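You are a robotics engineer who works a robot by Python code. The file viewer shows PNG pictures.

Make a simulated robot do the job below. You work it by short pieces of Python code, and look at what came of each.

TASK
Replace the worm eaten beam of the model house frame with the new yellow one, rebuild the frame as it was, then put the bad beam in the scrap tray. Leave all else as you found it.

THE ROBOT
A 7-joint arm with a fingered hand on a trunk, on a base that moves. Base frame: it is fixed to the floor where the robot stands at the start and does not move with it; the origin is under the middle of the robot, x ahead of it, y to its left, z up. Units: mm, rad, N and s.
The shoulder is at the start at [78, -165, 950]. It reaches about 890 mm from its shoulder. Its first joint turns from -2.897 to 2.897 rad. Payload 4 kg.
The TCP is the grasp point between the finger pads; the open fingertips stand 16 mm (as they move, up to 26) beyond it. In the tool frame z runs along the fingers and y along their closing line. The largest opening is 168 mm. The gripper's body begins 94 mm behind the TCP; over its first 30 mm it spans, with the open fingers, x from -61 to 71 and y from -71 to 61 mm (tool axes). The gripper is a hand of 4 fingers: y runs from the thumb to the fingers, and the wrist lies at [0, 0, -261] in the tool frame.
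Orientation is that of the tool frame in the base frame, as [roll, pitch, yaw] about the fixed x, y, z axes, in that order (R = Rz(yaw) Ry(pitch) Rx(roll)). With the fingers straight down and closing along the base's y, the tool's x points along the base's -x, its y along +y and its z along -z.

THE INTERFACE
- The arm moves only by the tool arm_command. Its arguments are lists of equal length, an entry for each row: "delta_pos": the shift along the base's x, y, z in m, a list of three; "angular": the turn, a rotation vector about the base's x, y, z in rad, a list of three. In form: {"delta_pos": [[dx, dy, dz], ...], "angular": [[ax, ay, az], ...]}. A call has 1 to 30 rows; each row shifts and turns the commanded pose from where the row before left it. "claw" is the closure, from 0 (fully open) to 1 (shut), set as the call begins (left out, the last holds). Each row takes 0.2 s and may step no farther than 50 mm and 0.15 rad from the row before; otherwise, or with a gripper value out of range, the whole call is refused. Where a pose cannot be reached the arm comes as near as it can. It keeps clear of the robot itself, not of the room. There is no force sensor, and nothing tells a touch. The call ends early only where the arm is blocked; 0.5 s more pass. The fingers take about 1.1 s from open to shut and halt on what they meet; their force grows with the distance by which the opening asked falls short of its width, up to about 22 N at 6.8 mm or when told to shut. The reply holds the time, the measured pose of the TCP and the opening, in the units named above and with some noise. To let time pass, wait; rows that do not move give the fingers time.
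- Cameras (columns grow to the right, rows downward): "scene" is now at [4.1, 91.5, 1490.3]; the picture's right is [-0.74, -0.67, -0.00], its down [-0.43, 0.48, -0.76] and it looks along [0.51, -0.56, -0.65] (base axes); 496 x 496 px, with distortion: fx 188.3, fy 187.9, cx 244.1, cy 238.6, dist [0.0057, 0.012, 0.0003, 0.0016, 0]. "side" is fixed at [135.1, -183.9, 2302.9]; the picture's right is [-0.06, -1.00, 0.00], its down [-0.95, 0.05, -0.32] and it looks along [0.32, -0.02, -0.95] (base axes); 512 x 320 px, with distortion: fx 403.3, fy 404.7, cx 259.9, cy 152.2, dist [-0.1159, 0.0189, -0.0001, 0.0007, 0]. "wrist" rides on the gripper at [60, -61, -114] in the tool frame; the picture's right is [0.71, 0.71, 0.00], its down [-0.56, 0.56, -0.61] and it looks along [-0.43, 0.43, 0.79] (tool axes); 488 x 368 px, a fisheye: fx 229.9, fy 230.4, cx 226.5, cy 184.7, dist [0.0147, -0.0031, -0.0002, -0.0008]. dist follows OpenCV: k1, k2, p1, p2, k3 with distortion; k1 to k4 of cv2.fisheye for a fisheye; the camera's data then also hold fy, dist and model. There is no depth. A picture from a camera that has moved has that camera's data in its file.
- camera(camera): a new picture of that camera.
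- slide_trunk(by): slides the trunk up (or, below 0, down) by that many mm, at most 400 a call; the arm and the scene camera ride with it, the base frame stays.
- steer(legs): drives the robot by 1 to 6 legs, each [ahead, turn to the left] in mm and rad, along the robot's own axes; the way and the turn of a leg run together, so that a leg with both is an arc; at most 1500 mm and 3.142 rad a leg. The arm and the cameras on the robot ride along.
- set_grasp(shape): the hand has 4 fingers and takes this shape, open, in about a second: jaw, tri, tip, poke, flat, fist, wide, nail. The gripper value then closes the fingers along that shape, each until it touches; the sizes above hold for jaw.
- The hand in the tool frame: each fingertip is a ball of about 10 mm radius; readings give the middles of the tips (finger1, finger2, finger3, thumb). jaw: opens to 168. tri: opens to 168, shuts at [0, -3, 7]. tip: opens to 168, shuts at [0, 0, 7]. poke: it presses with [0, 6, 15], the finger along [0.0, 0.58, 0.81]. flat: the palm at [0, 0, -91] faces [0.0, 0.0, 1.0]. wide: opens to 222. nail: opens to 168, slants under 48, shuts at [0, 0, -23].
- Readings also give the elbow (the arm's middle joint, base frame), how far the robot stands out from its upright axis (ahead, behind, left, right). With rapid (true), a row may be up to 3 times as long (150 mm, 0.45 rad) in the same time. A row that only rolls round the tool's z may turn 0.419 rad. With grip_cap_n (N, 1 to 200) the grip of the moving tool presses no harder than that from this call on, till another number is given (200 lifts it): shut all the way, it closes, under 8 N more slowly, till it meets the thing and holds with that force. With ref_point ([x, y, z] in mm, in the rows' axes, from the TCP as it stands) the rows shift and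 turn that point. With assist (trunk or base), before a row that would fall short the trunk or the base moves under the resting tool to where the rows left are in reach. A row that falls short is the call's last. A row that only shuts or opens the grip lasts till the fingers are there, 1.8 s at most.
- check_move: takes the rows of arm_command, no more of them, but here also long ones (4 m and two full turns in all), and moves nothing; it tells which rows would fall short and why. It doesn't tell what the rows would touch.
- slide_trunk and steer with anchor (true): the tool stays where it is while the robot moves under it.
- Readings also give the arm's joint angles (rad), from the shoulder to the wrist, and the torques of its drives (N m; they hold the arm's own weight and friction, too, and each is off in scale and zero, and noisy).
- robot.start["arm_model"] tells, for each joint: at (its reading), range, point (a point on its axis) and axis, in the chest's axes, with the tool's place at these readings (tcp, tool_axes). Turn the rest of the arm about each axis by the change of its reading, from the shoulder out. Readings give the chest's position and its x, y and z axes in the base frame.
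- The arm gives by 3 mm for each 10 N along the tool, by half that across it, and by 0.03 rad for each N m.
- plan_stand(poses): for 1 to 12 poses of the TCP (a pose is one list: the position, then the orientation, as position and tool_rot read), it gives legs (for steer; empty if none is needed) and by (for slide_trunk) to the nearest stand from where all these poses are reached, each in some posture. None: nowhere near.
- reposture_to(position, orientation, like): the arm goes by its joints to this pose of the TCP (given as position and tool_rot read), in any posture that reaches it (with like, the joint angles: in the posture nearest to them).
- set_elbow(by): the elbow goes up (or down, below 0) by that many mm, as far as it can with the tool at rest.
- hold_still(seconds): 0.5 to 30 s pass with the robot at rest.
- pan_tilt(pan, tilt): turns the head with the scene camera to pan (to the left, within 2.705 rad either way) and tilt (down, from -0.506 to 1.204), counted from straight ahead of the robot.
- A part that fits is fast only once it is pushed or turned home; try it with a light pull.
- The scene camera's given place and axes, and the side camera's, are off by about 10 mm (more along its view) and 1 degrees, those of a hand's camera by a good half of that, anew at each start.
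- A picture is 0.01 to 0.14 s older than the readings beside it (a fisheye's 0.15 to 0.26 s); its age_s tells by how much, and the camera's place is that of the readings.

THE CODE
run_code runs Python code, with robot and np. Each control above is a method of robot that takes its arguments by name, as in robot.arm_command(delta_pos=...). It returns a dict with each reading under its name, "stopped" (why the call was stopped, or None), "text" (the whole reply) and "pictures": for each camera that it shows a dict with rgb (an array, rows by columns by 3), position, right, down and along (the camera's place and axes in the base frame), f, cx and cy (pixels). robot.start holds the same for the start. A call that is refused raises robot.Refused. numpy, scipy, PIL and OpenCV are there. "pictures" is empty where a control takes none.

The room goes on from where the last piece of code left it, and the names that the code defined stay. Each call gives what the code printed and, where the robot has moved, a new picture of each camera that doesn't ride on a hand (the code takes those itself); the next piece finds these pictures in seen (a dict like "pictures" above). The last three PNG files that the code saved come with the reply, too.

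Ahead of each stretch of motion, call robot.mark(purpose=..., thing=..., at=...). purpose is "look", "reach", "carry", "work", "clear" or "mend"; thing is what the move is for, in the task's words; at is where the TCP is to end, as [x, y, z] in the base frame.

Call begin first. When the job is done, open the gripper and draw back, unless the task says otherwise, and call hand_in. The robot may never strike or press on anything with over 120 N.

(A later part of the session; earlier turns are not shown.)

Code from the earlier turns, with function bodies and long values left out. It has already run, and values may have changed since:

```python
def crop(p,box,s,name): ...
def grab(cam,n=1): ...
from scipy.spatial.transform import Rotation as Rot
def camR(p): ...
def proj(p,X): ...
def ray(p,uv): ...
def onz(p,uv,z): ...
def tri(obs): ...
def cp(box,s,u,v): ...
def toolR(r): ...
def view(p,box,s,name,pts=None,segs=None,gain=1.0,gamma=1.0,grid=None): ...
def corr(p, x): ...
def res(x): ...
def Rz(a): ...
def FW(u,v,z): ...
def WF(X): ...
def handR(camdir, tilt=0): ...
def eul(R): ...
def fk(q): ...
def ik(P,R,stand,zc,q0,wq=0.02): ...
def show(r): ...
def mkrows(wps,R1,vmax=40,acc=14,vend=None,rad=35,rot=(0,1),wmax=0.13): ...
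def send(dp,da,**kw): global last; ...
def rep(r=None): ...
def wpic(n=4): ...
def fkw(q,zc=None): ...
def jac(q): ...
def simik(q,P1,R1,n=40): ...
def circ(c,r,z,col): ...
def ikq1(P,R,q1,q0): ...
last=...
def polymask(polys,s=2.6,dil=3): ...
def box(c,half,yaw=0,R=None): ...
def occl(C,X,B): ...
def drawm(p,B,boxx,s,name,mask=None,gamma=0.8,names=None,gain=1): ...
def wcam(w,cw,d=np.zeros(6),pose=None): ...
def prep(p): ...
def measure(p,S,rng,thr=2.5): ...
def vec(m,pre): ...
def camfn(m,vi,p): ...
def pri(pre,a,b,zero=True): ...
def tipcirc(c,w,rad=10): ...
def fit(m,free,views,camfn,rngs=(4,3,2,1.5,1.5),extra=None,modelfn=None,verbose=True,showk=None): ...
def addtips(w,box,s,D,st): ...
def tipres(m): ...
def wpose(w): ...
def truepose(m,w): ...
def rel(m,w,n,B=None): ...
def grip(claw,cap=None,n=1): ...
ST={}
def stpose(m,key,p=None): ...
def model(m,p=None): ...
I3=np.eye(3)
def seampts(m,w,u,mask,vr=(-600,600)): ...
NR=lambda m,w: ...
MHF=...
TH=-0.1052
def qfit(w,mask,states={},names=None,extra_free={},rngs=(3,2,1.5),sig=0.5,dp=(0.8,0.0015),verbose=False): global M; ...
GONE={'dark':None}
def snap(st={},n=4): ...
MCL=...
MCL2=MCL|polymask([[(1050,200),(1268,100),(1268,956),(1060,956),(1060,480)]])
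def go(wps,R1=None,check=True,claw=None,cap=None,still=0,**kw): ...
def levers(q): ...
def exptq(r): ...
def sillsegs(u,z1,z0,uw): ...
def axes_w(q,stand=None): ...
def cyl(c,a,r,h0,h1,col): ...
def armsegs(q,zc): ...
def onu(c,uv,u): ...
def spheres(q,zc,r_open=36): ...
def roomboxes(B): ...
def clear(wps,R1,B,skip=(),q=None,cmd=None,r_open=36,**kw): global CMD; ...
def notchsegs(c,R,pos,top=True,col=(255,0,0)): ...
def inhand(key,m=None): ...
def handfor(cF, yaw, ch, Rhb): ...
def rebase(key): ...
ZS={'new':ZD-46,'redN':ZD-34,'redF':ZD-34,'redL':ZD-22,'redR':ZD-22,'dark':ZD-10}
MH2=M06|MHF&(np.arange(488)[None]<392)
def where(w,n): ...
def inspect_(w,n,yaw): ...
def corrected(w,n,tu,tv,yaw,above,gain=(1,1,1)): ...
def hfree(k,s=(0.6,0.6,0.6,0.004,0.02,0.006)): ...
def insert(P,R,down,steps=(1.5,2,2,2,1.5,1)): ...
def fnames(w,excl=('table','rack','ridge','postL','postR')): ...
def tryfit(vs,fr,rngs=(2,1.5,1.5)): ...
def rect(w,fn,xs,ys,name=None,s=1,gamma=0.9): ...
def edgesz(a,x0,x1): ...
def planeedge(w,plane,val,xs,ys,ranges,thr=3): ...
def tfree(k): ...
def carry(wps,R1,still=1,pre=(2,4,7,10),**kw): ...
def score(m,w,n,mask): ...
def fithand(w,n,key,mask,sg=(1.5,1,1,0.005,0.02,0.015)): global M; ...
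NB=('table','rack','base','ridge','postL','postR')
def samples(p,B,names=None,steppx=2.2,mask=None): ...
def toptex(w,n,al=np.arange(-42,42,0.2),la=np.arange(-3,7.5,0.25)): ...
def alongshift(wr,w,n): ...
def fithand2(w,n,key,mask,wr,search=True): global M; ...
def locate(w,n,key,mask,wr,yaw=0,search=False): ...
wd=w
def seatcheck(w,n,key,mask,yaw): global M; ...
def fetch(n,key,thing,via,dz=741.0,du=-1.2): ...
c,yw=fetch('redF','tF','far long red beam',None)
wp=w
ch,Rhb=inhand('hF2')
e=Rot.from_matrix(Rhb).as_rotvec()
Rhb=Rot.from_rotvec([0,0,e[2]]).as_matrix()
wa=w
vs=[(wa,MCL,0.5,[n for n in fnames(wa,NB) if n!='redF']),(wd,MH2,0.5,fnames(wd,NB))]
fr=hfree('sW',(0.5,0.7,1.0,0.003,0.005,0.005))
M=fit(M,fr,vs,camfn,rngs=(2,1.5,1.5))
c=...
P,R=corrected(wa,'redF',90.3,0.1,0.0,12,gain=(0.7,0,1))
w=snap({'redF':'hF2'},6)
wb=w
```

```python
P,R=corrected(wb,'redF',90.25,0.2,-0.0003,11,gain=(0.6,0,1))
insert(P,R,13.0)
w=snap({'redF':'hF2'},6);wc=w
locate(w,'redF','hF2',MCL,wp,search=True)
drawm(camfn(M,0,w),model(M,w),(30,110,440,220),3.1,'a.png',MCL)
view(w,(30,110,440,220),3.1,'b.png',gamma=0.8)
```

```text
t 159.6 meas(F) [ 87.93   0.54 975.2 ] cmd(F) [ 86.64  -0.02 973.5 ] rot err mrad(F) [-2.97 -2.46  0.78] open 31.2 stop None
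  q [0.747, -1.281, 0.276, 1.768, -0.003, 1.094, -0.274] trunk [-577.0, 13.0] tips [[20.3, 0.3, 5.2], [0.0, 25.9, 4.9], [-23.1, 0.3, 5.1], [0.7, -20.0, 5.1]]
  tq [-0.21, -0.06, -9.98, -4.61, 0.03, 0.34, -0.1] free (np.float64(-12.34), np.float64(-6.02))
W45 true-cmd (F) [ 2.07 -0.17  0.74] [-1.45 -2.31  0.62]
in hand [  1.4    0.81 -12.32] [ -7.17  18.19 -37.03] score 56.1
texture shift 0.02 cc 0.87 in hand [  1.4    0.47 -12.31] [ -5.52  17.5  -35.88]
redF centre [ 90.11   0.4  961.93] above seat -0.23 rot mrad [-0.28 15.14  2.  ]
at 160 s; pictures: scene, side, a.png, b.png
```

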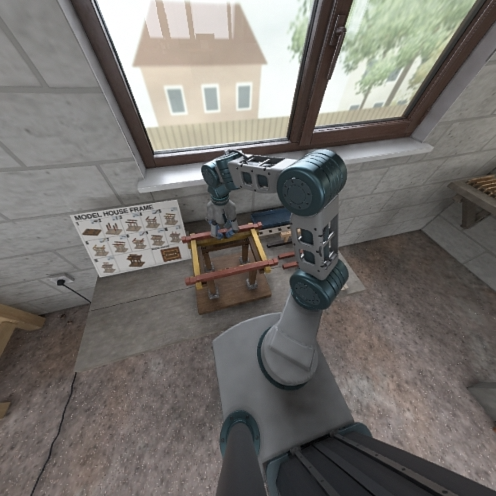

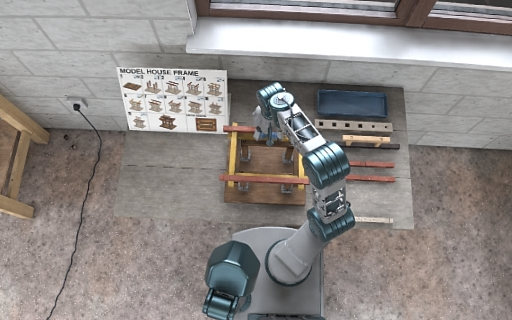

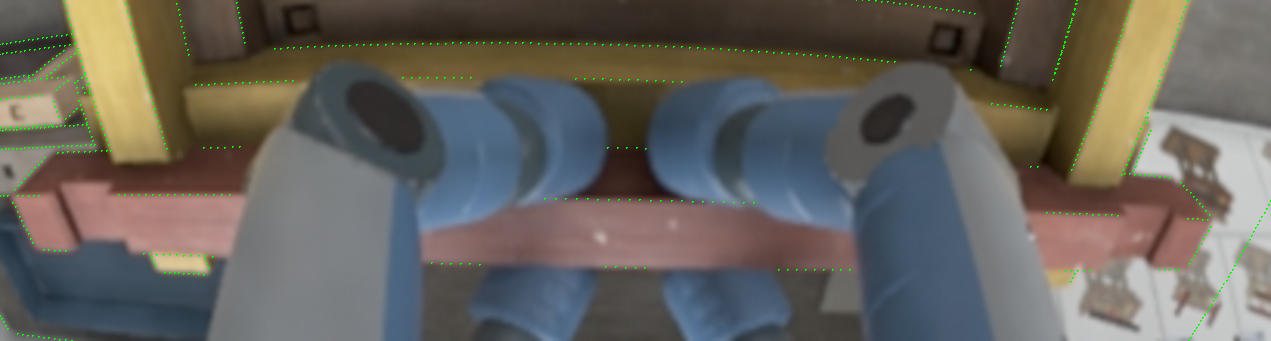

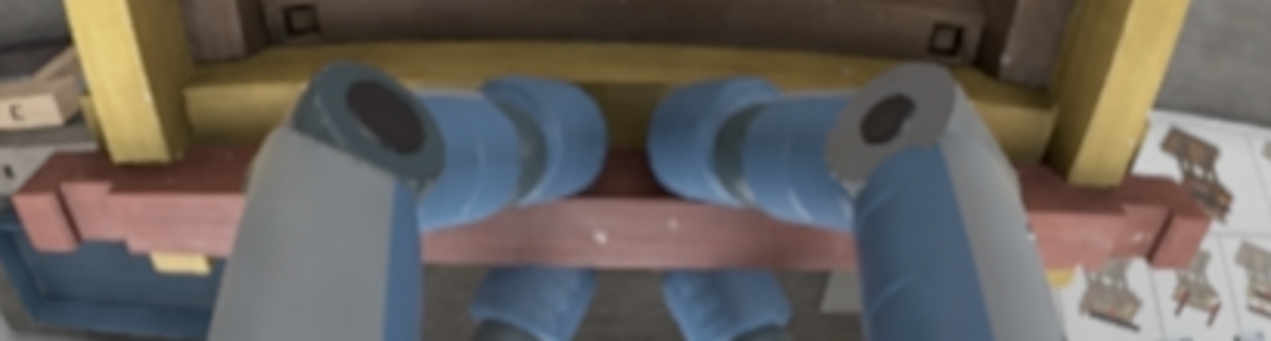

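```python
robot.mark(purpose="clear",thing="far long red beam",at=[float(a) for a in FW(90,0,1020)])
grip(0.64)
ST['sF']=('F',[90,0,ZS['redF']],I3);GONE['redF']='sF'
w=snap({},6);we=w
seatcheck(w,'redF','sF',MH2,0)
c,yw=fetch('redL','tL','left red cross beam',None);print(c,yw)
go([FW(87,0,1030),FW(10,-300,1030),FW(c[0]-0.5,c[1],850),FW(c[0]-0.5,c[1],741)],Rz(-0.004)@handR(180),vmax=47,acc=16,vend=5,rad=60,rot=(0.15,0.7),still=1)
w=snap({},4);wp=w
qfit(w,MH2,extra_free=tfree('tL'),names=['redL'],rngs=(3,2,1.5),verbose=True,dp=(0.5,0.001))
print(rel(M,w,'redL',model(M,w)))
drawm(camfn(M,0,w),model(M,w),(0,60,488,320),2.6,'a.png',MH2)
```

```text
t 160.8 meas(F) [ 87.26  -0.74 973.1 ] cmd(F) [ 86.64  -0.02 973.5 ] rot err mrad(F) [-5.9   0.26 -0.21] open 60.7 stop None
  q [0.747, -1.281, 0.278, 1.772, -0.003, 1.091, -0.274] trunk [-577.0, 13.0] tips [[39.1, 0.4, 5.9], [0.2, 39.8, 6.8], [-40.3, -0.3, 7.2], [-0.5, -40.1, 7.4]]
W46 true-cmd (F) [ 1.39 -0.91 -1.25] [-2.75 -0.11  1.31]
redF centre [ 90.24   0.18 961.96] above seat -0.20 rot mrad [1.33 1.09 1.52]
[  -1.94 -395.63  726.29] -0.009432258552447894
21 rows
t 165.1 meas(F) [  -2.68 -395.57  739.8 ] cmd(F) [  -2.44 -395.63  741.  ] rot err mrad(F) [-0.42  0.42  0.01] open 60.6 stop None
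  q [1.419, -0.991, 0.808, 1.932, 0.002, 0.4, -1.199] trunk [-577.0, 13.0] tips [[39.1, 0.4, 5.9], [0.2, 39.8, 6.8], [-40.3, -0.3, 7.2], [-0.5, -40.1, 7.4]]
  tq [-0.49, -0.09, -14.52, -3.39, 0.14, -0.08, 0.02]
dW47_0=-0.01(0.49) dW47_1=0.01(0.49) dW47_2=0.80(0.28) dW47_3=-0.12(0.99) dW47_4=-0.27(0.99) dW47_5=0.09(1.00) tL.0=0.12(0.50) tL.1=-0.19(0.54) tL.2=-0.29(0.26) tL.3=0.09(0.99) tL.4=1.11(1.93) tL.5=-8.56(1.61)
n, median |e|: [(155, 0.22)]
W47 true-cmd (F) [ 0.01  0.19 -0.08] [-0.6   0.24  0.6 ]
(array([  1.05,  -0.24, -14.91]), array([ 0.69,  0.87, -5.16]))
at 165 s; pictures: scene, side, a.png
```

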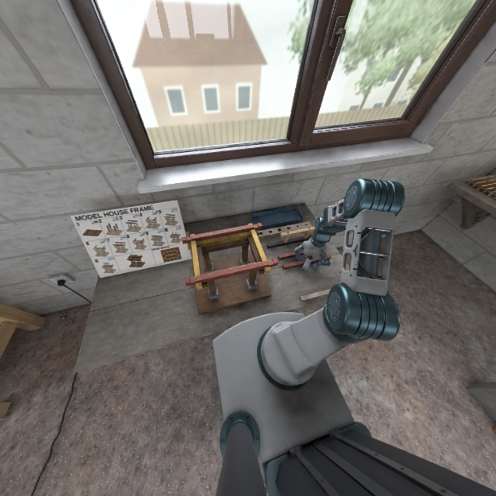

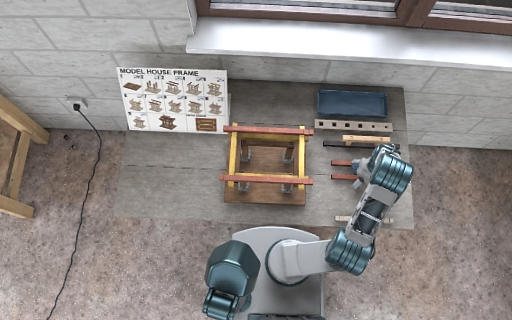

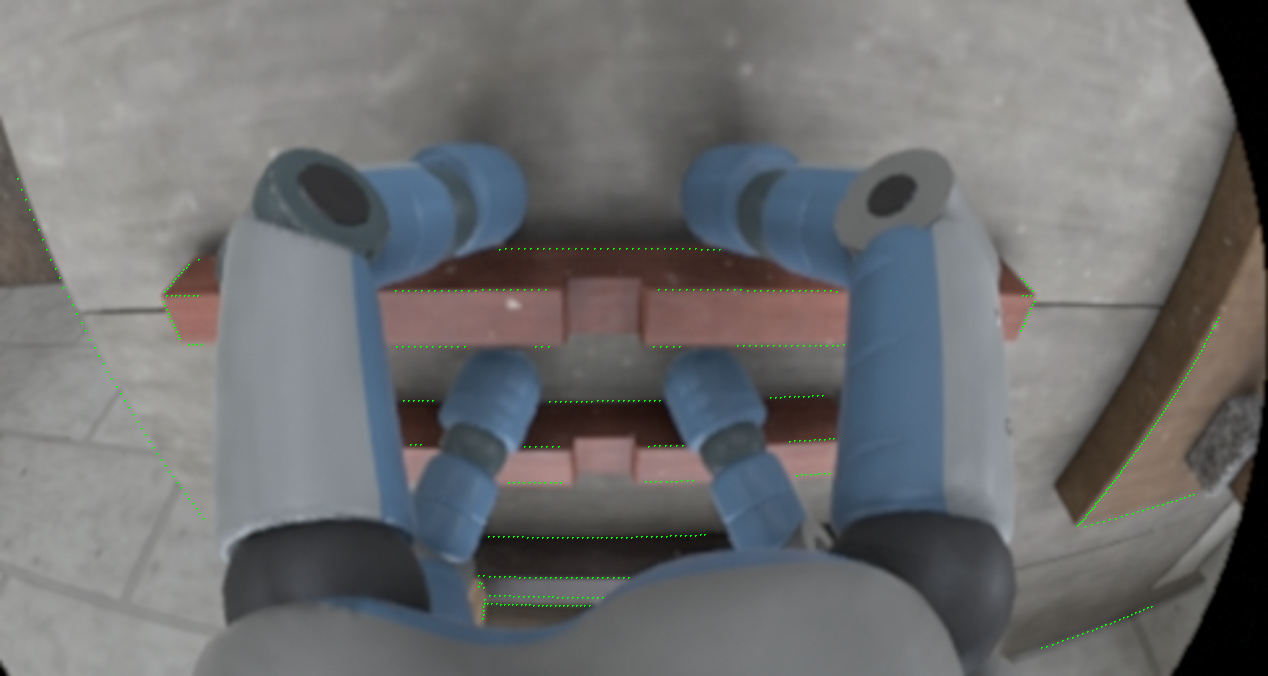

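```python
grip(1.0,9);assert 20<last['opening']<36
robot.mark(purpose="carry",thing="left red cross beam",at=[float(a) for a in FW(0,135,988)])
ST['hL2']=('hand',[0.7,-0.2,-13.2],Rz(-0.01))
P,R=handfor([0.3,135.1,ZS['redL']+20],np.pi/2,*inhand('hL2'));print(WF(P))
carry([FW(-2,-395.6,900),FW(0,-330,1035),FW(0,110,1035),P],R,vmax=46,acc=20,vend=5,rad=60,still=2,rot=(0.2,0.88),wmax=0.148)
GONE['redL']=None
w=snap({'redL':'hL2'},6);wa=w
locate(w,'redL','hL2',MCL,wp,np.pi/2,search=True)
drawm(camfn(M,0,w),model(M,w),(0,0,488,368),2.6,'a.png',MCL)
```

```text
t 166.9 meas(F) [  -2.51 -395.25  740.2 ] cmd(F) [  -2.44 -395.63  741.  ] rot err mrad(F) [-1.83  1.84  0.01] open 29.9 stop None
  q [1.419, -0.991, 0.806, 1.934, 0.002, 0.4, -1.199] trunk [-577.0, 13.0] tips [[23.5, -0.5, 6.6], [0.0, 24.6, 6.4], [-25.2, 0.2, 7.6], [0.8, -24.5, 7.1]]
[   0.11  134.4  1007.37]
28 rows
t 173.0 meas(F) [   1.22  135.08 1008.2 ] cmd(F) [   0.11  134.4  1007.37] rot err mrad(F) [ 1.13 -0.28 -1.61] open 29.5 stop None
  q [0.543, -1.484, 0.225, 1.716, 0.0, 1.201, -1.414] trunk [-577.0, 13.0] tips [[22.0, -0.2, 5.6], [0.0, 23.1, 5.6], [-21.5, -0.2, 6.8], [0.3, -21.9, 7.1]]
  tq [0.05, 0.01, -11.97, -6.51, 0.0, -0.02, -0.04] expected (np.float64(-11.88), np.float64(-6.21))
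W48 true-cmd (F) [ 1.74 -0.22  0.3 ] [ 0.35 -1.01  0.11]
in hand [  0.08  -0.38 -12.68] [-5.35 27.95 -5.43] score 57.8
texture shift 0.00 cc 0.37 in hand [ -0.09  -0.53 -12.51] [-4.74 32.85 -5.14]
redL centre [  2.39 134.09 995.16] above seat 20.99 rot mrad [-32.48  -5.92   4.96]
at 173 s; pictures: scene, side, a.png
```

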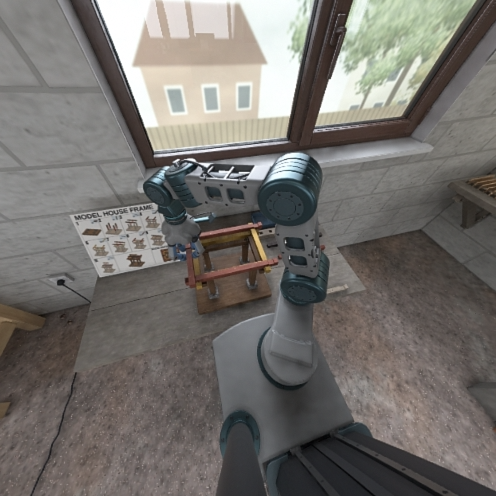

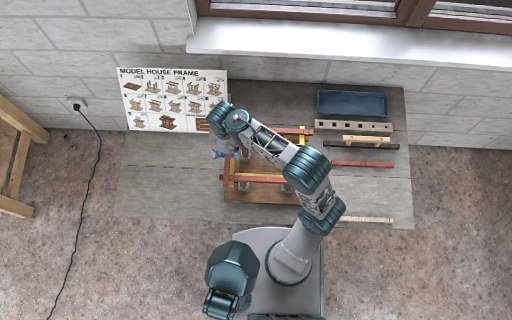

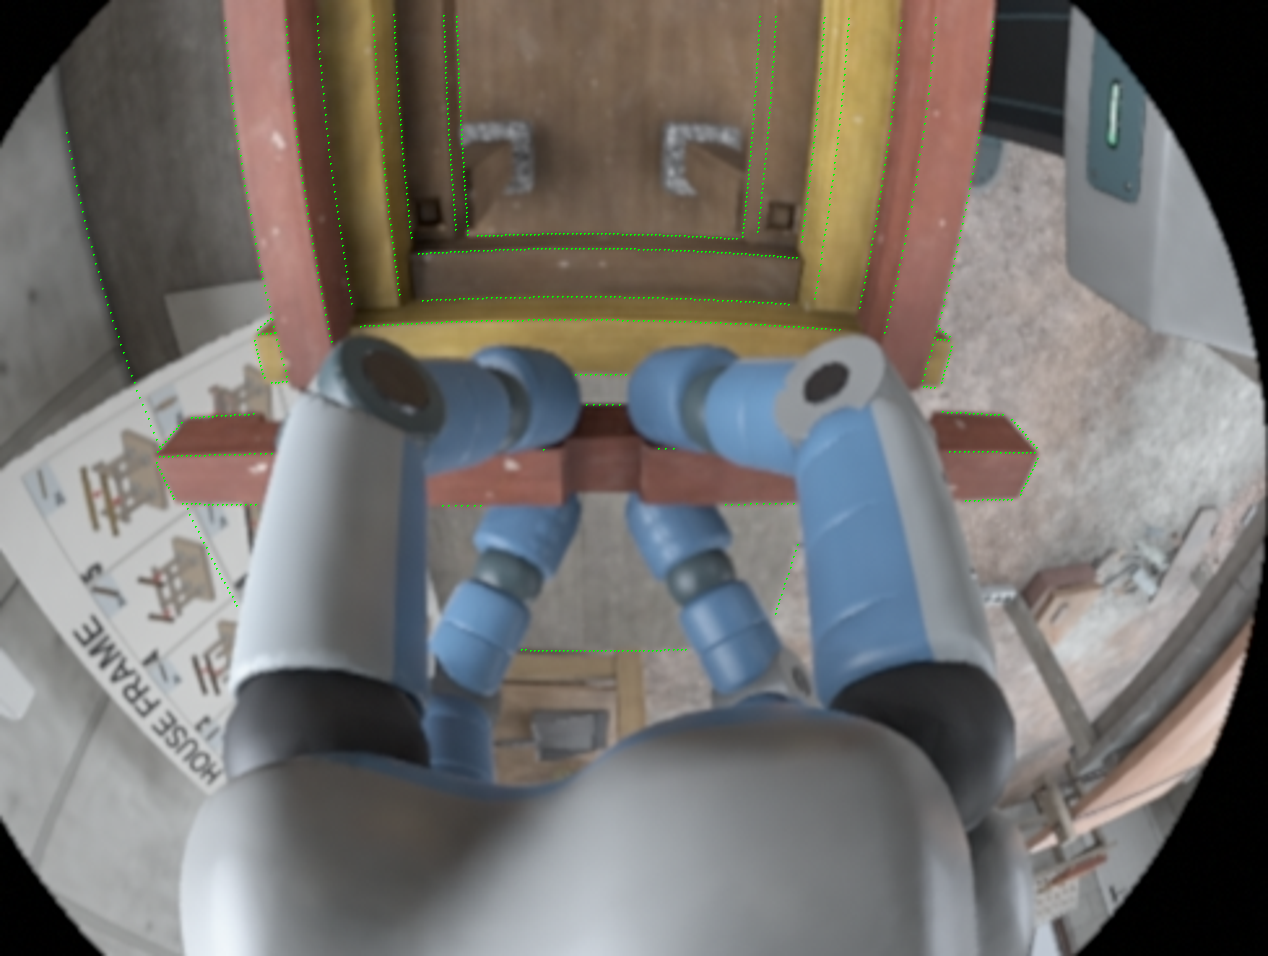

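```python
def localfit(w,n,mask):
    global M
    fr=pri('d%s_'%w['id'],1,0.002);rebase('sN');rebase('sF')
    for k in ('sN','sF'): fr.update(hfree(k,(0.3,0.3,0.1,0.0005,0.002,0.002)))
    M=fit(M,fr,[(w,mask,0.5,[k for k in fnames(w,NB) if k!=n])],camfn,rngs=(2,1.5,1.5),verbose=False)
def targets(w,sg):
    o=[]
    for n in ('redN','redF'):
        c,R=where(w,n);o.append(c+R@[0,sg*135,0])
    print('notches',o[0],o[1]);mid=(o[0]+o[1])/2;return mid[0],mid[1],np.pi/2+(o[1][1]-o[0][1])/180
localfit(wa,'redL',MCL);tg=targets(wa,1);inspect_(wa,'redL',np.pi/2)
P,R=corrected(wa,'redL',tg[0],tg[1]-0.2,tg[2],12,gain=(0,0.7,1))
go([P],R,vmax=4,acc=3,vend=3,rot=(0,0.7),still=2)
w=snap({'redL':'hL2'},6);wb=w
locate(w,'redL','hL2',MCL,wp,np.pi/2,search=True)
localfit(wb,'redL',MCL);tg=targets(wb,1);inspect_(wb,'redL',np.pi/2)
drawm(camfn(M,0,w),model(M,w),(30,110,440,220),3.1,'a.png',MCL)
```

```text
notches [-89.74 135.15 962.1 ] [ 89.76 135.18 962.13]
redL centre [  2.12 134.1  995.16] above seat 21.00 rot mrad [-32.76  -6.98   4.85]
6 rows
t 174.8 meas(F) [ -1.68 134.97 999.4 ] cmd(F) [ -1.94 135.27 998.38] rot err mrad(F) [ 0.27 -6.01 -3.95] open 29.6 stop None
  q [0.548, -1.497, 0.23, 1.742, 0.0, 1.169, -1.396] trunk [-577.0, 13.0] tips [[22.0, -0.2, 5.6], [0.0, 23.1, 5.6], [-21.5, -0.2, 6.8], [0.3, -21.9, 7.1]]
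  tq [-0.08, -0.06, -11.95, -6.51, -0.02, 0.0, -0.02]
W49 true-cmd (F) [-0.33 -0.92 -0.05] [ 0.99 -5.89 -2.46]
in hand [  0.04  -0.35 -12.37] [-6.98 21.95 -5.81] score 62.6
texture shift 0.02 cc 0.20 in hand [  0.06  -0.81 -12.38] [-3.91 20.28 -3.63]
redL centre [ -1.46 134.43 985.94] above seat 11.78 rot mrad [-19.27  -4.94  -0.75]
notches [-89.62 135.15 962.13] [ 89.76 135.18 962.13]
redL centre [ -1.39 134.45 985.87] above seat 11.71 rot mrad [-19.21  -4.66  -0.55]
at 175 s; pictures: scene, side, a.png
```

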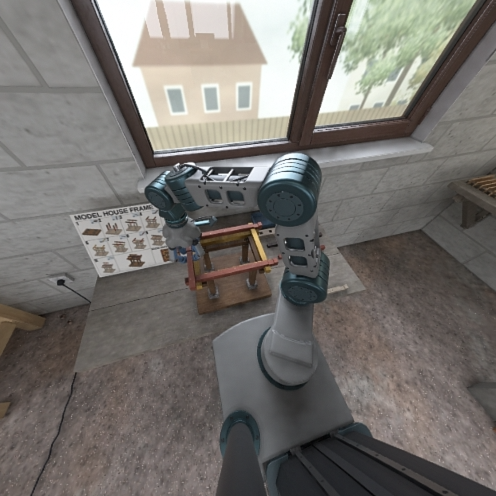

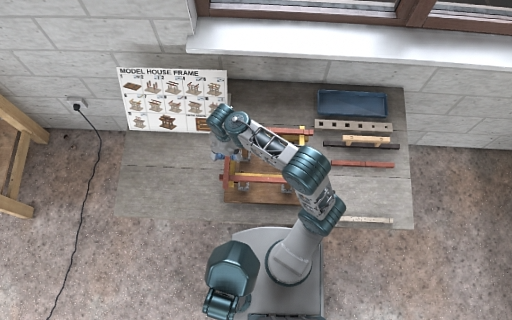

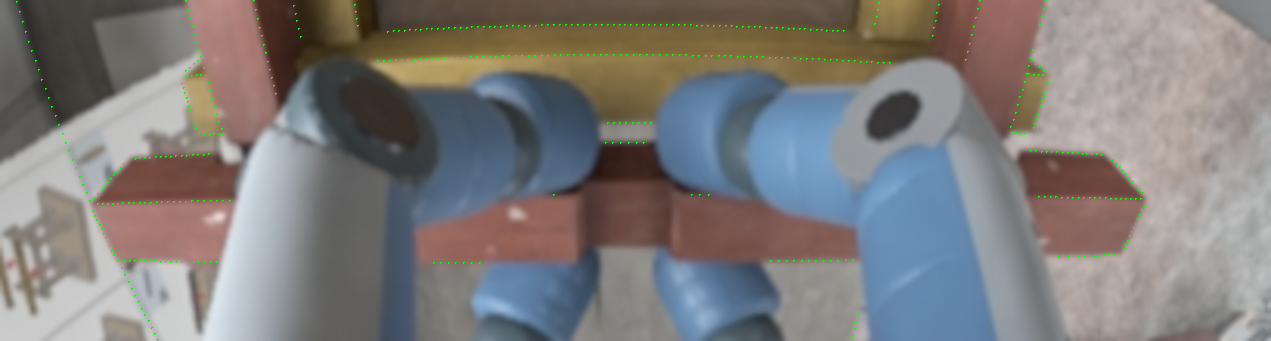

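```python
P,R=corrected(wb,'redL',0.1,135.0,np.pi/2,10.5,gain=(0,0.6,1))
insert(P,R,12.2)
w=snap({'redL':'hL2'},6);wc=w
locate(w,'redL','hL2',MCL,wp,np.pi/2,search=True)
drawm(camfn(M,0,w),model(M,w),(30,110,440,220),3.1,'a.png',MCL)
view(w,(30,110,440,220),3.1,'b.png',gamma=0.8)
```

```text
t 176.9 meas(F) [ -0.09 136.04 987.6 ] cmd(F) [ -0.42 135.82 984.97] rot err mrad(F) [ 3.2  -1.6  -5.52] open 28.8 stop None
  q [0.552, -1.489, 0.255, 1.752, -0.017, 1.134, -1.391] trunk [-577.0, 13.0] tips [[22.0, -0.2, 5.6], [0.2, 22.1, 6.6], [-21.5, -0.2, 6.8], [0.3, -21.9, 7.1]]
  tq [-0.39, -0.25, -9.93, -5.03, 0.07, -0.22, -0.05] free (np.float64(-12.15), np.float64(-6.1))
W50 true-cmd (F) [-0.08 -0.19  1.01] [ 2.69 -2.34 -3.57]
in hand [ -0.06  -0.43 -12.13] [-6.68 26.26 -3.63] score 55.2
texture shift 0.00 cc 0.22 in hand [ -0.06  -0.66 -12.14] [-5.5  27.51 -2.82]
redL centre [  0.1  135.6  973.84] above seat -0.32 rot mrad [-24.79  -0.18  -0.42]
at 177 s; pictures: scene, side, a.png, b.png
```

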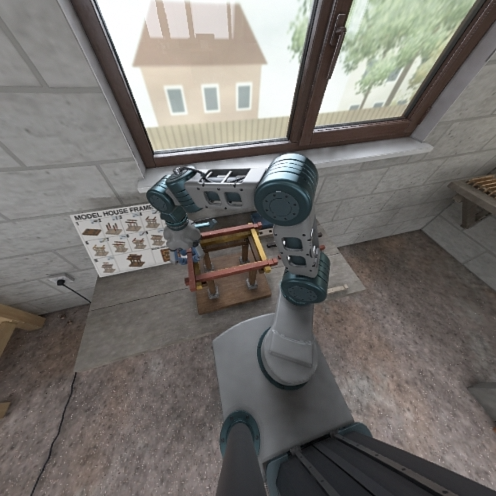

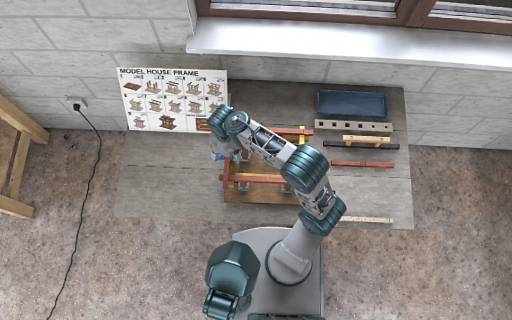

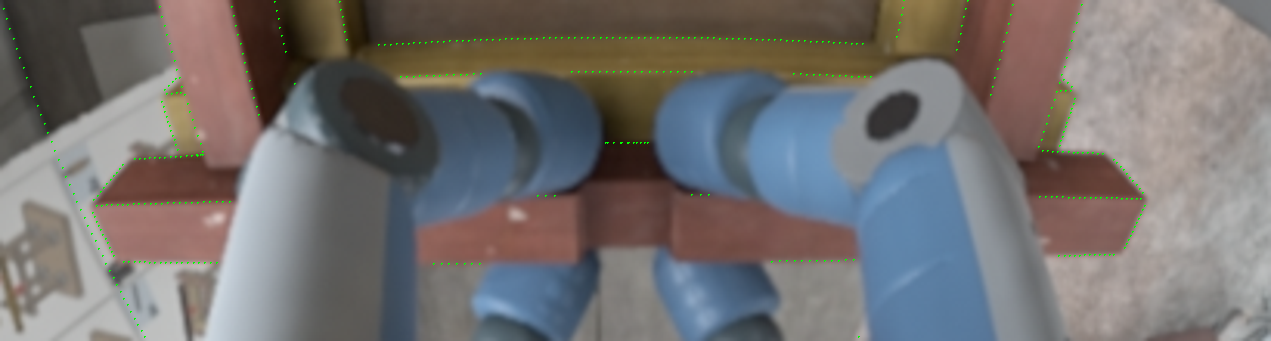

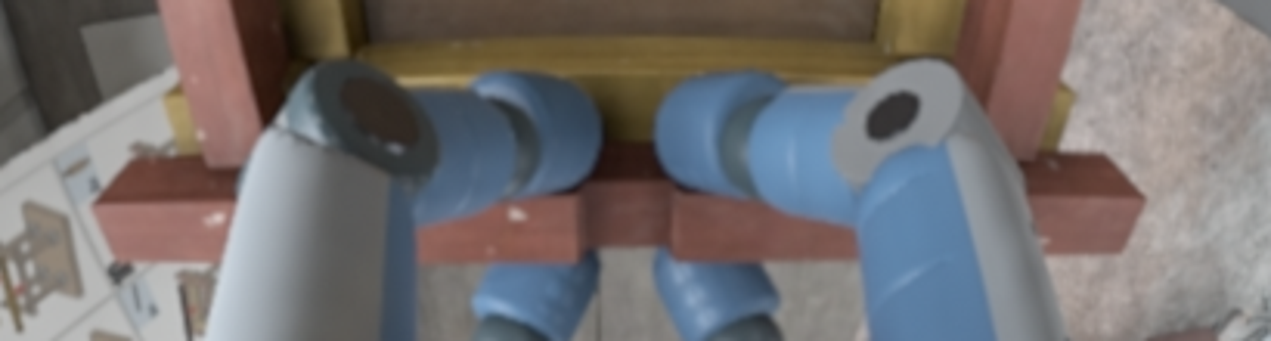

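```python
robot.mark(purpose="clear",thing="left red cross beam",at=[float(a) for a in FW(0,135,1035)])
grip(0.64)
ST['sL']=('F',[0,135,ZS['redL']],Rz(np.pi/2));GONE['redL']='sL'
w=snap({},6);wf=w
seatcheck(w,'redL','sL',MH2,np.pi/2)
M=fit(M,tfree('tR'),[(wp,MH2,0.5,['redR'])],camfn,rngs=(3,2,1.5),verbose=False)
c,yw=fetch('redR','tR','right red cross beam',None);print(c,yw)
go([FW(0,135,1042),FW(40,-310,1042),FW(c[0]-0.3,c[1],900),FW(c[0]-0.3,c[1],741)],Rz(yw)@handR(180),vmax=47,acc=16,vend=5,rad=50,rot=(0.08,0.75),still=1,wmax=0.148)
w=snap({},4);wp=w
qfit(w,MH2,extra_free=tfree('tR'),names=['redR'],rngs=(3,2,1.5),verbose=True,dp=(0.5,0.001))
print(rel(M,w,'redR',model(M,w)))
drawm(camfn(M,0,w),model(M,w),(0,60,488,320),2.6,'a.png',MH2)
```

```text
t 178.1 meas(F) [  0.43 136.9  984.7 ] cmd(F) [ -0.42 135.82 984.97] rot err mrad(F) [ 2.49 -0.9  -5.52] open 62.0 stop None
  q [0.552, -1.489, 0.26, 1.756, -0.017, 1.129, -1.391] trunk [-577.0, 13.0] tips [[40.1, 0.7, 7.1], [-0.1, 40.2, 7.7], [-40.2, -0.2, 5.2], [0.6, -39.7, 6.4]]
W51 true-cmd (F) [-0.05  0.17 -1.66] [ 1.64 -1.49 -2.36]
redL centre [ -0.13 135.57 974.01] above seat -0.15 rot mrad [-3.54 -0.19  3.65]
[  56.77 -395.    726.52] -0.006357543542196404
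25 rows
t 183.3 meas(F) [  57.57 -395.74  740.6 ] cmd(F) [  56.47 -395.    741.  ] rot err mrad(F) [ 1.01  1.83 -3.64] open 61.6 stop None
  q [1.278, -0.874, 0.874, 1.752, 0.0, 0.517, -1.168] trunk [-577.0, 13.0] tips [[40.1, 0.7, 7.1], [-0.1, 40.2, 7.7], [-40.2, -0.2, 5.2], [0.6, -39.7, 6.4]]
  tq [-0.07, -0.12, -15.97, -3.91, 0.07, -0.08, -0.01]
dW52_0=-0.11(0.49) dW52_1=0.07(0.49) dW52_2=0.13(0.28) dW52_3=0.05(0.99) dW52_4=-0.23(0.99) dW52_5=-0.07(1.00) tR.0=1.83(0.50) tR.1=-0.93(0.54) tR.2=-0.05(0.26) tR.3=-0.07(0.99) tR.4=0.91(1.93) tR.5=6.86(1.58)
n, median |e|: [(157, 0.17)]
W52 true-cmd (F) [ 0.89 -0.29  0.13] [ 0.28  0.98 -1.8 ]
(array([  0.48,  -0.64, -14.88]), array([-0.35, -0.07, 15.02]))
at 183 s; pictures: scene, side, a.png
```

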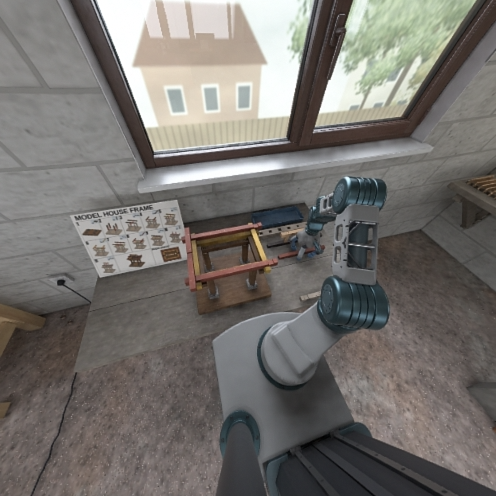

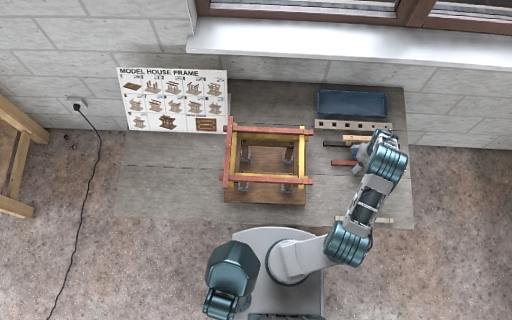

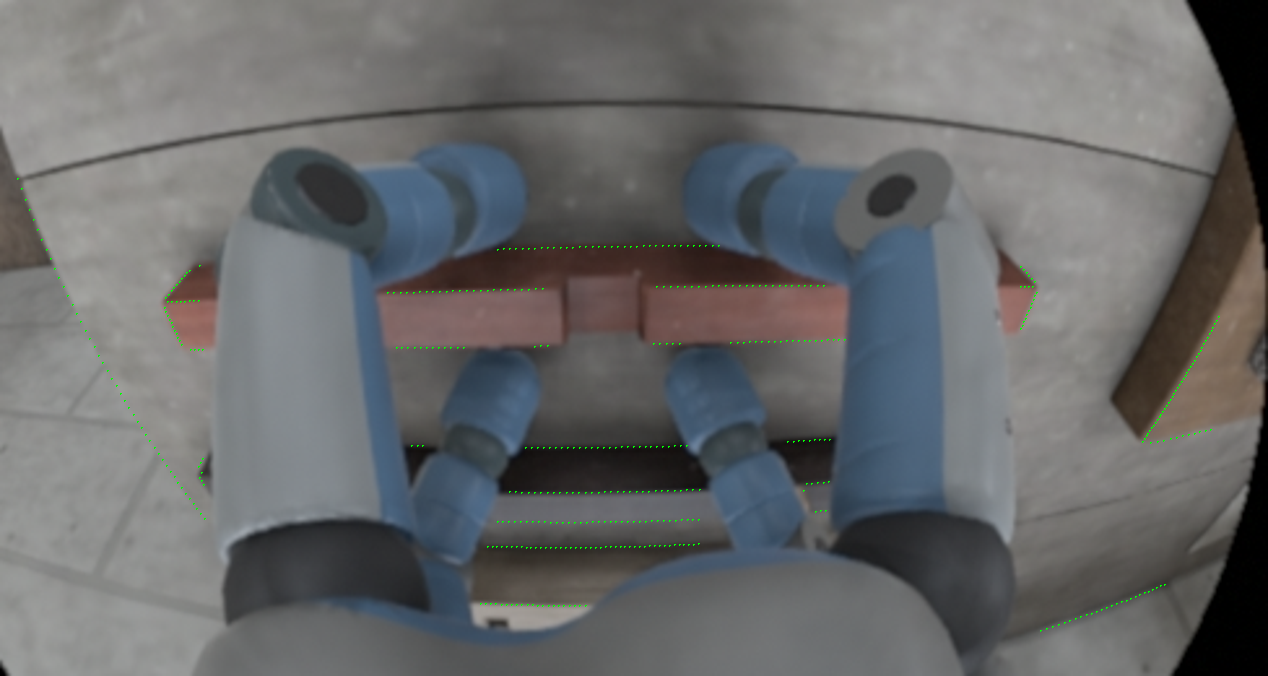

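```python
grip(1.0,9);assert 20<last['opening']<36
robot.mark(purpose="carry",thing="right red cross beam",at=[float(a) for a in FW(0,-135,988)])
ST['hR2']=('hand',[0.2,-0.6,-13.0],Rz(0.0))
P,R=handfor([0.1,-134.8,ZS['redR']+17],np.pi/2,*inhand('hR2'));print(WF(P))
carry([FW(56.5,-395,900),FW(35,-340,1032),FW(0,-150,1032),P],R,vmax=44,acc=20,vend=5,rad=50,still=2,rot=(0.25,0.93),wmax=0.148)
GONE['redR']=None
w=snap({'redR':'hR2'},6);wa=w
locate(w,'redR','hR2',MCL2,wp,np.pi/2,search=True)
localfit(wa,'redR',MCL2);tg=targets(wa,-1);inspect_(wa,'redR',np.pi/2)
drawm(camfn(M,0,w),model(M,w),(0,0,488,368),2.6,'a.png',MCL2)
```

```text
t 185.2 meas(F) [  57.56 -395.64  740.7 ] cmd(F) [  56.47 -395.    741.  ] rot err mrad(F) [ 1.01  1.83 -3.64] open 30.6 stop None
  q [1.278, -0.874, 0.874, 1.752, 0.0, 0.517, -1.168] trunk [-577.0, 13.0] tips [[22.8, 0.0, 6.5], [-0.1, 21.5, 6.7], [-23.4, -0.2, 7.1], [0.3, -21.8, 4.8]]
[  -0.5  -135.   1004.17]
27 rows
t 191.1 meas(F) [   1.43 -134.49 1003.5 ] cmd(F) [  -0.5  -135.   1004.17] rot err mrad(F) [-3.26 -4.65 -5.61] open 29.9 stop None
  q [1.091, -1.417, -0.051, 2.072, 0.005, 1.119, -2.018] trunk [-577.0, 13.0] tips [[22.8, 0.0, 6.5], [-0.1, 21.5, 6.7], [-22.8, 0.1, 4.9], [0.3, -22.0, 6.4]]
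  tq [-0.17, -0.03, -8.02, -6.4, 0.04, -0.05, -0.02] expected (np.float64(-8.05), np.float64(-6.07))
W53 true-cmd (F) [ 0.73 -0.1  -1.49] [ 1.9 -1.6 -3.6]
in hand [ -0.52  -2.01 -13.39] [-7.56  4.73 16.32] score 55.0
texture shift -0.01 cc 0.52 in hand [ -0.54  -1.9  -13.39] [-8.9   6.37 15.38]
redR centre [   2.15 -135.62  989.28] above seat 15.12 rot mrad [ -4.5  -10.5   11.77]
notches [ -89.75 -134.61  962.15] [  90.27 -134.55  961.79]
redR centre [   2.12 -135.65  989.87] above seat 15.70 rot mrad [ -6.71 -11.18  12.03]
at 191 s; pictures: scene, side, a.png
```

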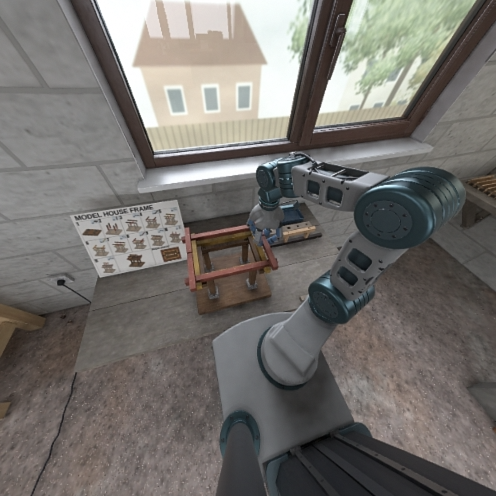

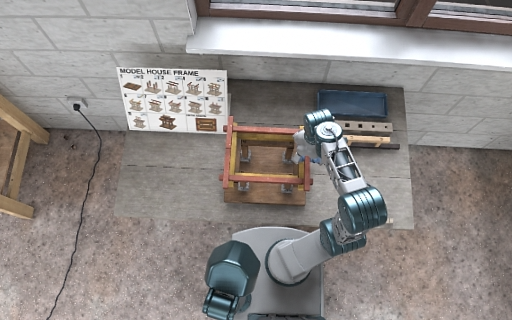

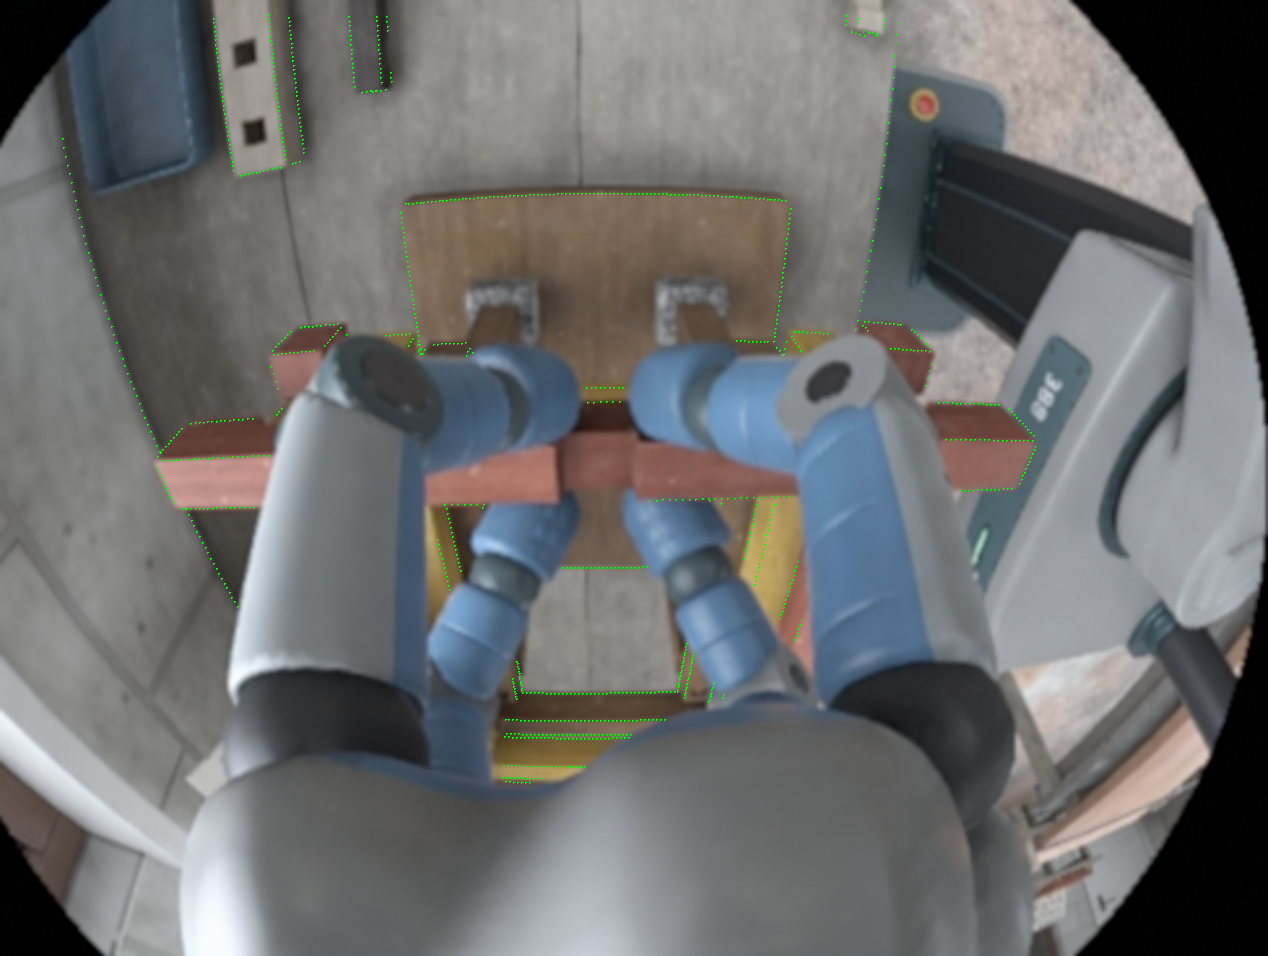

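```python
P,R=corrected(wa,'redR',tg[0]+0.3,tg[1]-0.15,tg[2],11.5,gain=(0,0.7,1))
go([P],R,vmax=3,acc=3,vend=3,rot=(0,0.7),still=2)
w=snap({'redR':'hR2'},6);wb=w
locate(w,'redR','hR2',MCL2,wp,np.pi/2,search=True)
localfit(wb,'redR',MCL2);tg=targets(wb,-1);inspect_(wb,'redR',np.pi/2)
drawm(camfn(M,0,w),model(M,w),(30,110,440,220),3.1,'a.png',MCL2)
```

```text
5 rows
t 192.7 meas(F) [  -2.38 -134.59 1000.3 ] cmd(F) [  -1.94 -134.05  999.99] rot err mrad(F) [ 1.16 -1.06 -0.92] open 29.8 stop None
  q [1.091, -1.414, -0.045, 2.077, -0.007, 1.114, -2.002] trunk [-577.0, 13.0] tips [[22.8, 0.0, 6.5], [-0.1, 21.5, 6.7], [-23.7, 0.3, 6.4], [0.3, -22.0, 6.4]]
  tq [-0.1, -0.09, -8.02, -6.36, 0.05, -0.02, -0.05]
W54 true-cmd (F) [ 0.3  -0.14 -0.59] [ 2.45 -1.01 -1.32]
in hand [ -0.45  -1.88 -13.47] [-12.48   6.19  14.79] score 55.4
texture shift 0.00 cc 0.51 in hand [ -0.44  -1.98 -13.47] [-12.08   6.23  15.05]
redR centre [   0.25 -134.63  985.9 ] above seat 11.74 rot mrad [-3.8  -5.23  2.05]
notches [ -89.76 -134.42  962.16] [  90.14 -134.4   961.8 ]
redR centre [   0.33 -134.77  986.53] above seat 12.36 rot mrad [-5.94 -3.95  1.79]
at 193 s; pictures: scene, side, a.png
```

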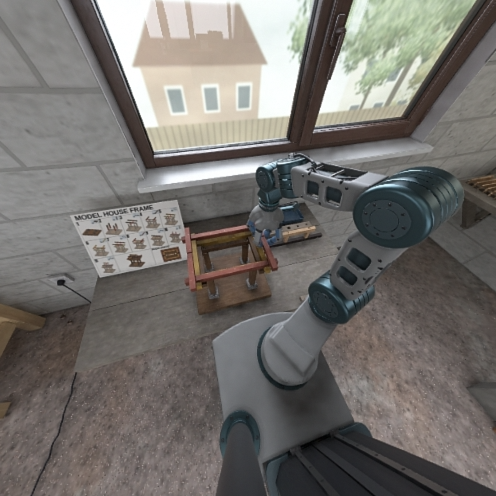

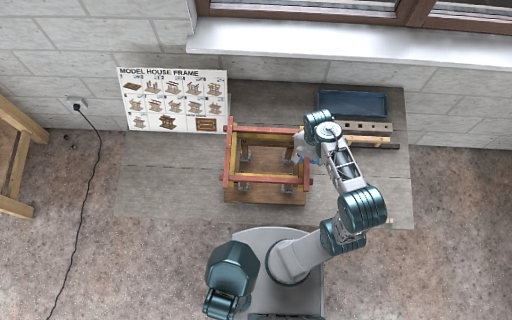

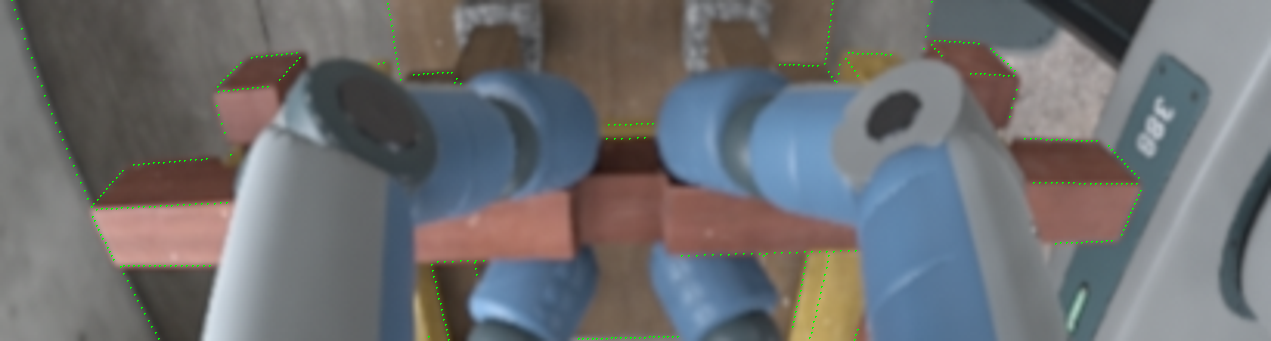

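```python
P,R=corrected(wb,'redR',0.25,-134.65,np.pi/2,11,gain=(0,0.6,1))
insert(P,R,12.5)
w=snap({'redR':'hR2'},6);wc=w
locate(w,'redR','hR2',MCL2,wp,np.pi/2,search=True)
drawm(camfn(M,0,w),model(M,w),(30,110,440,220),3.1,'a.png',MCL2)
view(w,(30,110,440,220),3.1,'b.png',gamma=0.8)
```

```text
t 194.8 meas(F) [  -2.25 -132.97  987.8 ] cmd(F) [  -1.99 -133.93  986.13] rot err mrad(F) [-0.28 -4.83 -2.12] open 29.3 stop None
  q [1.091, -1.415, -0.028, 2.105, -0.005, 1.068, -2.0] trunk [-577.0, 13.0] tips [[22.8, 0.8, 6.7], [-0.1, 21.5, 6.7], [-23.7, 0.3, 6.4], [0.3, -22.0, 6.4]]
  tq [-0.41, -0.12, -6.31, -4.89, -0.17, -0.11, -0.02] free (np.float64(-8.24), np.float64(-5.95))
W55 true-cmd (F) [ 0.36 -0.08  1.34] [ 2.95 -4.06 -0.  ]
in hand [ -0.47  -1.27 -13.07] [-9.   10.69 10.33] score 59.5
texture shift 0.04 cc 0.59 in hand [ -0.44  -1.98 -13.06] [-3.63  8.93 14.11]
redR centre [   0.26 -134.43  974.4 ] above seat 0.23 rot mrad [-5.94  2.57  0.64]
at 195 s; pictures: scene, side, a.png, b.png
```

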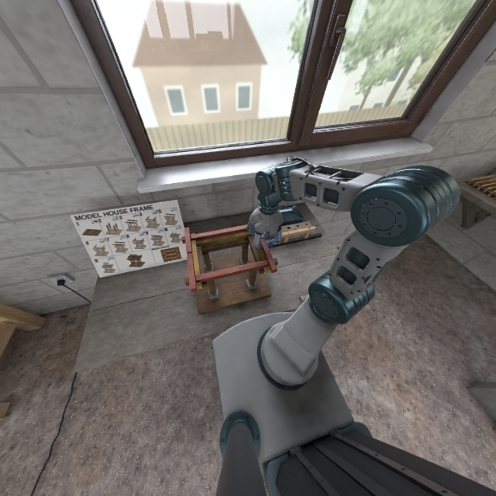

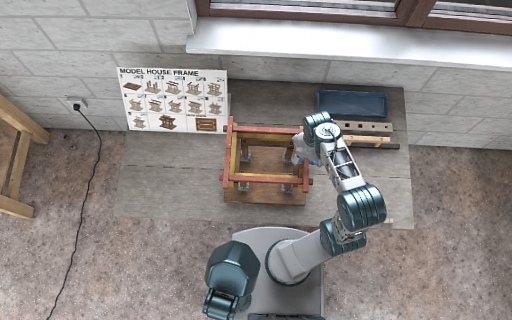

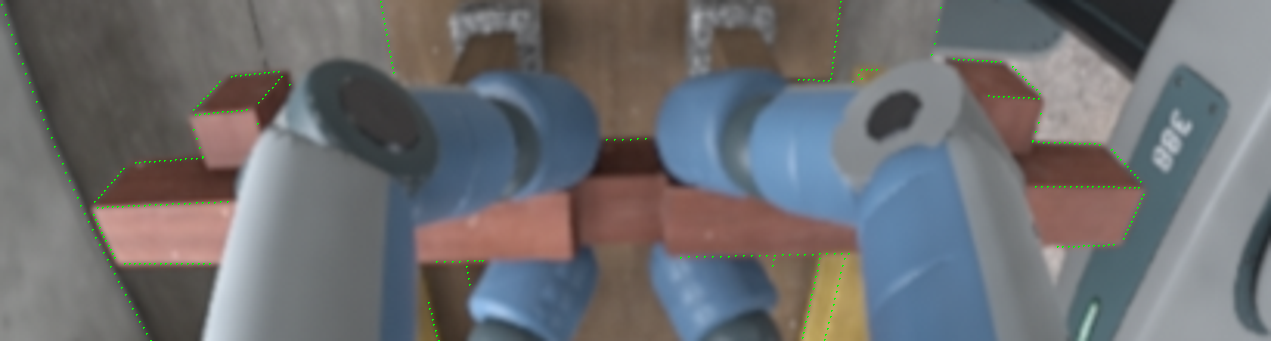

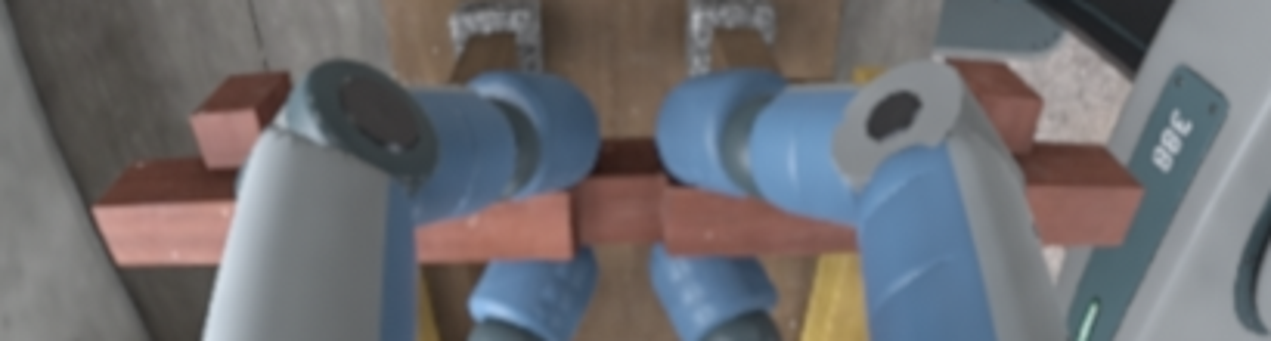

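```python
robot.mark(purpose="clear",thing="right red cross beam",at=[float(a) for a in FW(0,-135,1035)])
grip(0.64)
ST['sR']=('F',[0,-135,ZS['redR']],Rz(np.pi/2));GONE['redR']='sR'
w=snap({},6);wg=w
seatcheck(w,'redR','sR',MHF,np.pi/2)
M=fit(M,tfree('tD'),[(wp,MH2,0.5,['dark'])],camfn,rngs=(3,2,1.5),verbose=False)
c,yw=fetch('dark','tD','roof part (dark beam with posts and ridge)',None);print(c,yw)
go([FW(-2,-134,1040),FW(110,-345,1040),FW(c[0]-0.8,c[1],900),FW(c[0]-0.8,c[1],740)],Rz(yw)@handR(180),vmax=42,acc=16,vend=5,rad=45,rot=(0.08,0.72),still=1,wmax=0.148)
w=snap({},4);wp=w
qfit(w,MH2,extra_free=tfree('tD'),names=['dark'],rngs=(3,2,1.5),verbose=True,dp=(0.5,0.001))
print(rel(M,w,'dark',model(M,w)))
drawm(camfn(M,0,w),model(M,w),(0,60,488,320),2.6,'a.png',MH2)
```

```text
t 196.1 meas(F) [  -1.73 -134.12  985.5 ] cmd(F) [  -1.99 -133.93  986.13] rot err mrad(F) [ 1.85 -4.15 -0.13] open 60.9 stop None
  q [1.091, -1.417, -0.026, 2.108, -0.005, 1.063, -2.0] trunk [-577.0, 13.0] tips [[39.7, -0.1, 6.7], [-0.1, 40.2, 5.8], [-40.2, -0.2, 6.4], [-0.1, -39.8, 7.2]]
W56 true-cmd (F) [-0.14  0.56 -0.58] [ 1.41 -3.8   0.35]
redR centre [  -0.77 -134.59  975.64] above seat 1.47 rot mrad [-2.48  4.2   2.91]
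[ 139.9  -394.36  726.45] 0.004903324533802129
23 rows
t 201.2 meas(F) [ 140.23 -394.76  739.6 ] cmd(F) [ 139.1  -394.36  740.  ] rot err mrad(F) [ 2.53  1.71 -0.9 ] open 61.0 stop None
  q [1.105, -0.728, 1.023, 1.431, -0.002, 0.691, -1.154] trunk [-577.0, 13.0] tips [[40.6, -0.5, 5.7], [-0.1, 40.2, 5.8], [-40.2, -0.2, 6.4], [-0.1, -39.8, 7.2]]
  tq [-0.43, 0.51, -17.21, -4.87, 0.05, 0.08, -0.08]
dW57_0=-0.12(0.49) dW57_1=0.00(0.49) dW57_2=-0.60(0.28) dW57_3=-0.09(0.98) dW57_4=-0.36(0.99) dW57_5=-0.02(1.00) tD.0=1.87(0.50) tD.1=0.14(0.61) tD.2=0.22(0.26) tD.3=0.05(0.98) tD.4=1.49(1.90) tD.5=2.40(1.47)
n, median |e|: [(211, 0.21)]
W57 true-cmd (F) [ 0.56 -0.2  -1.23] [ 1.17  0.66 -0.54]
(array([  0.22,  -0.31, -12.25]), array([-1.12,  0.83, -1.96]))
at 201 s; pictures: scene, side, a.png
```

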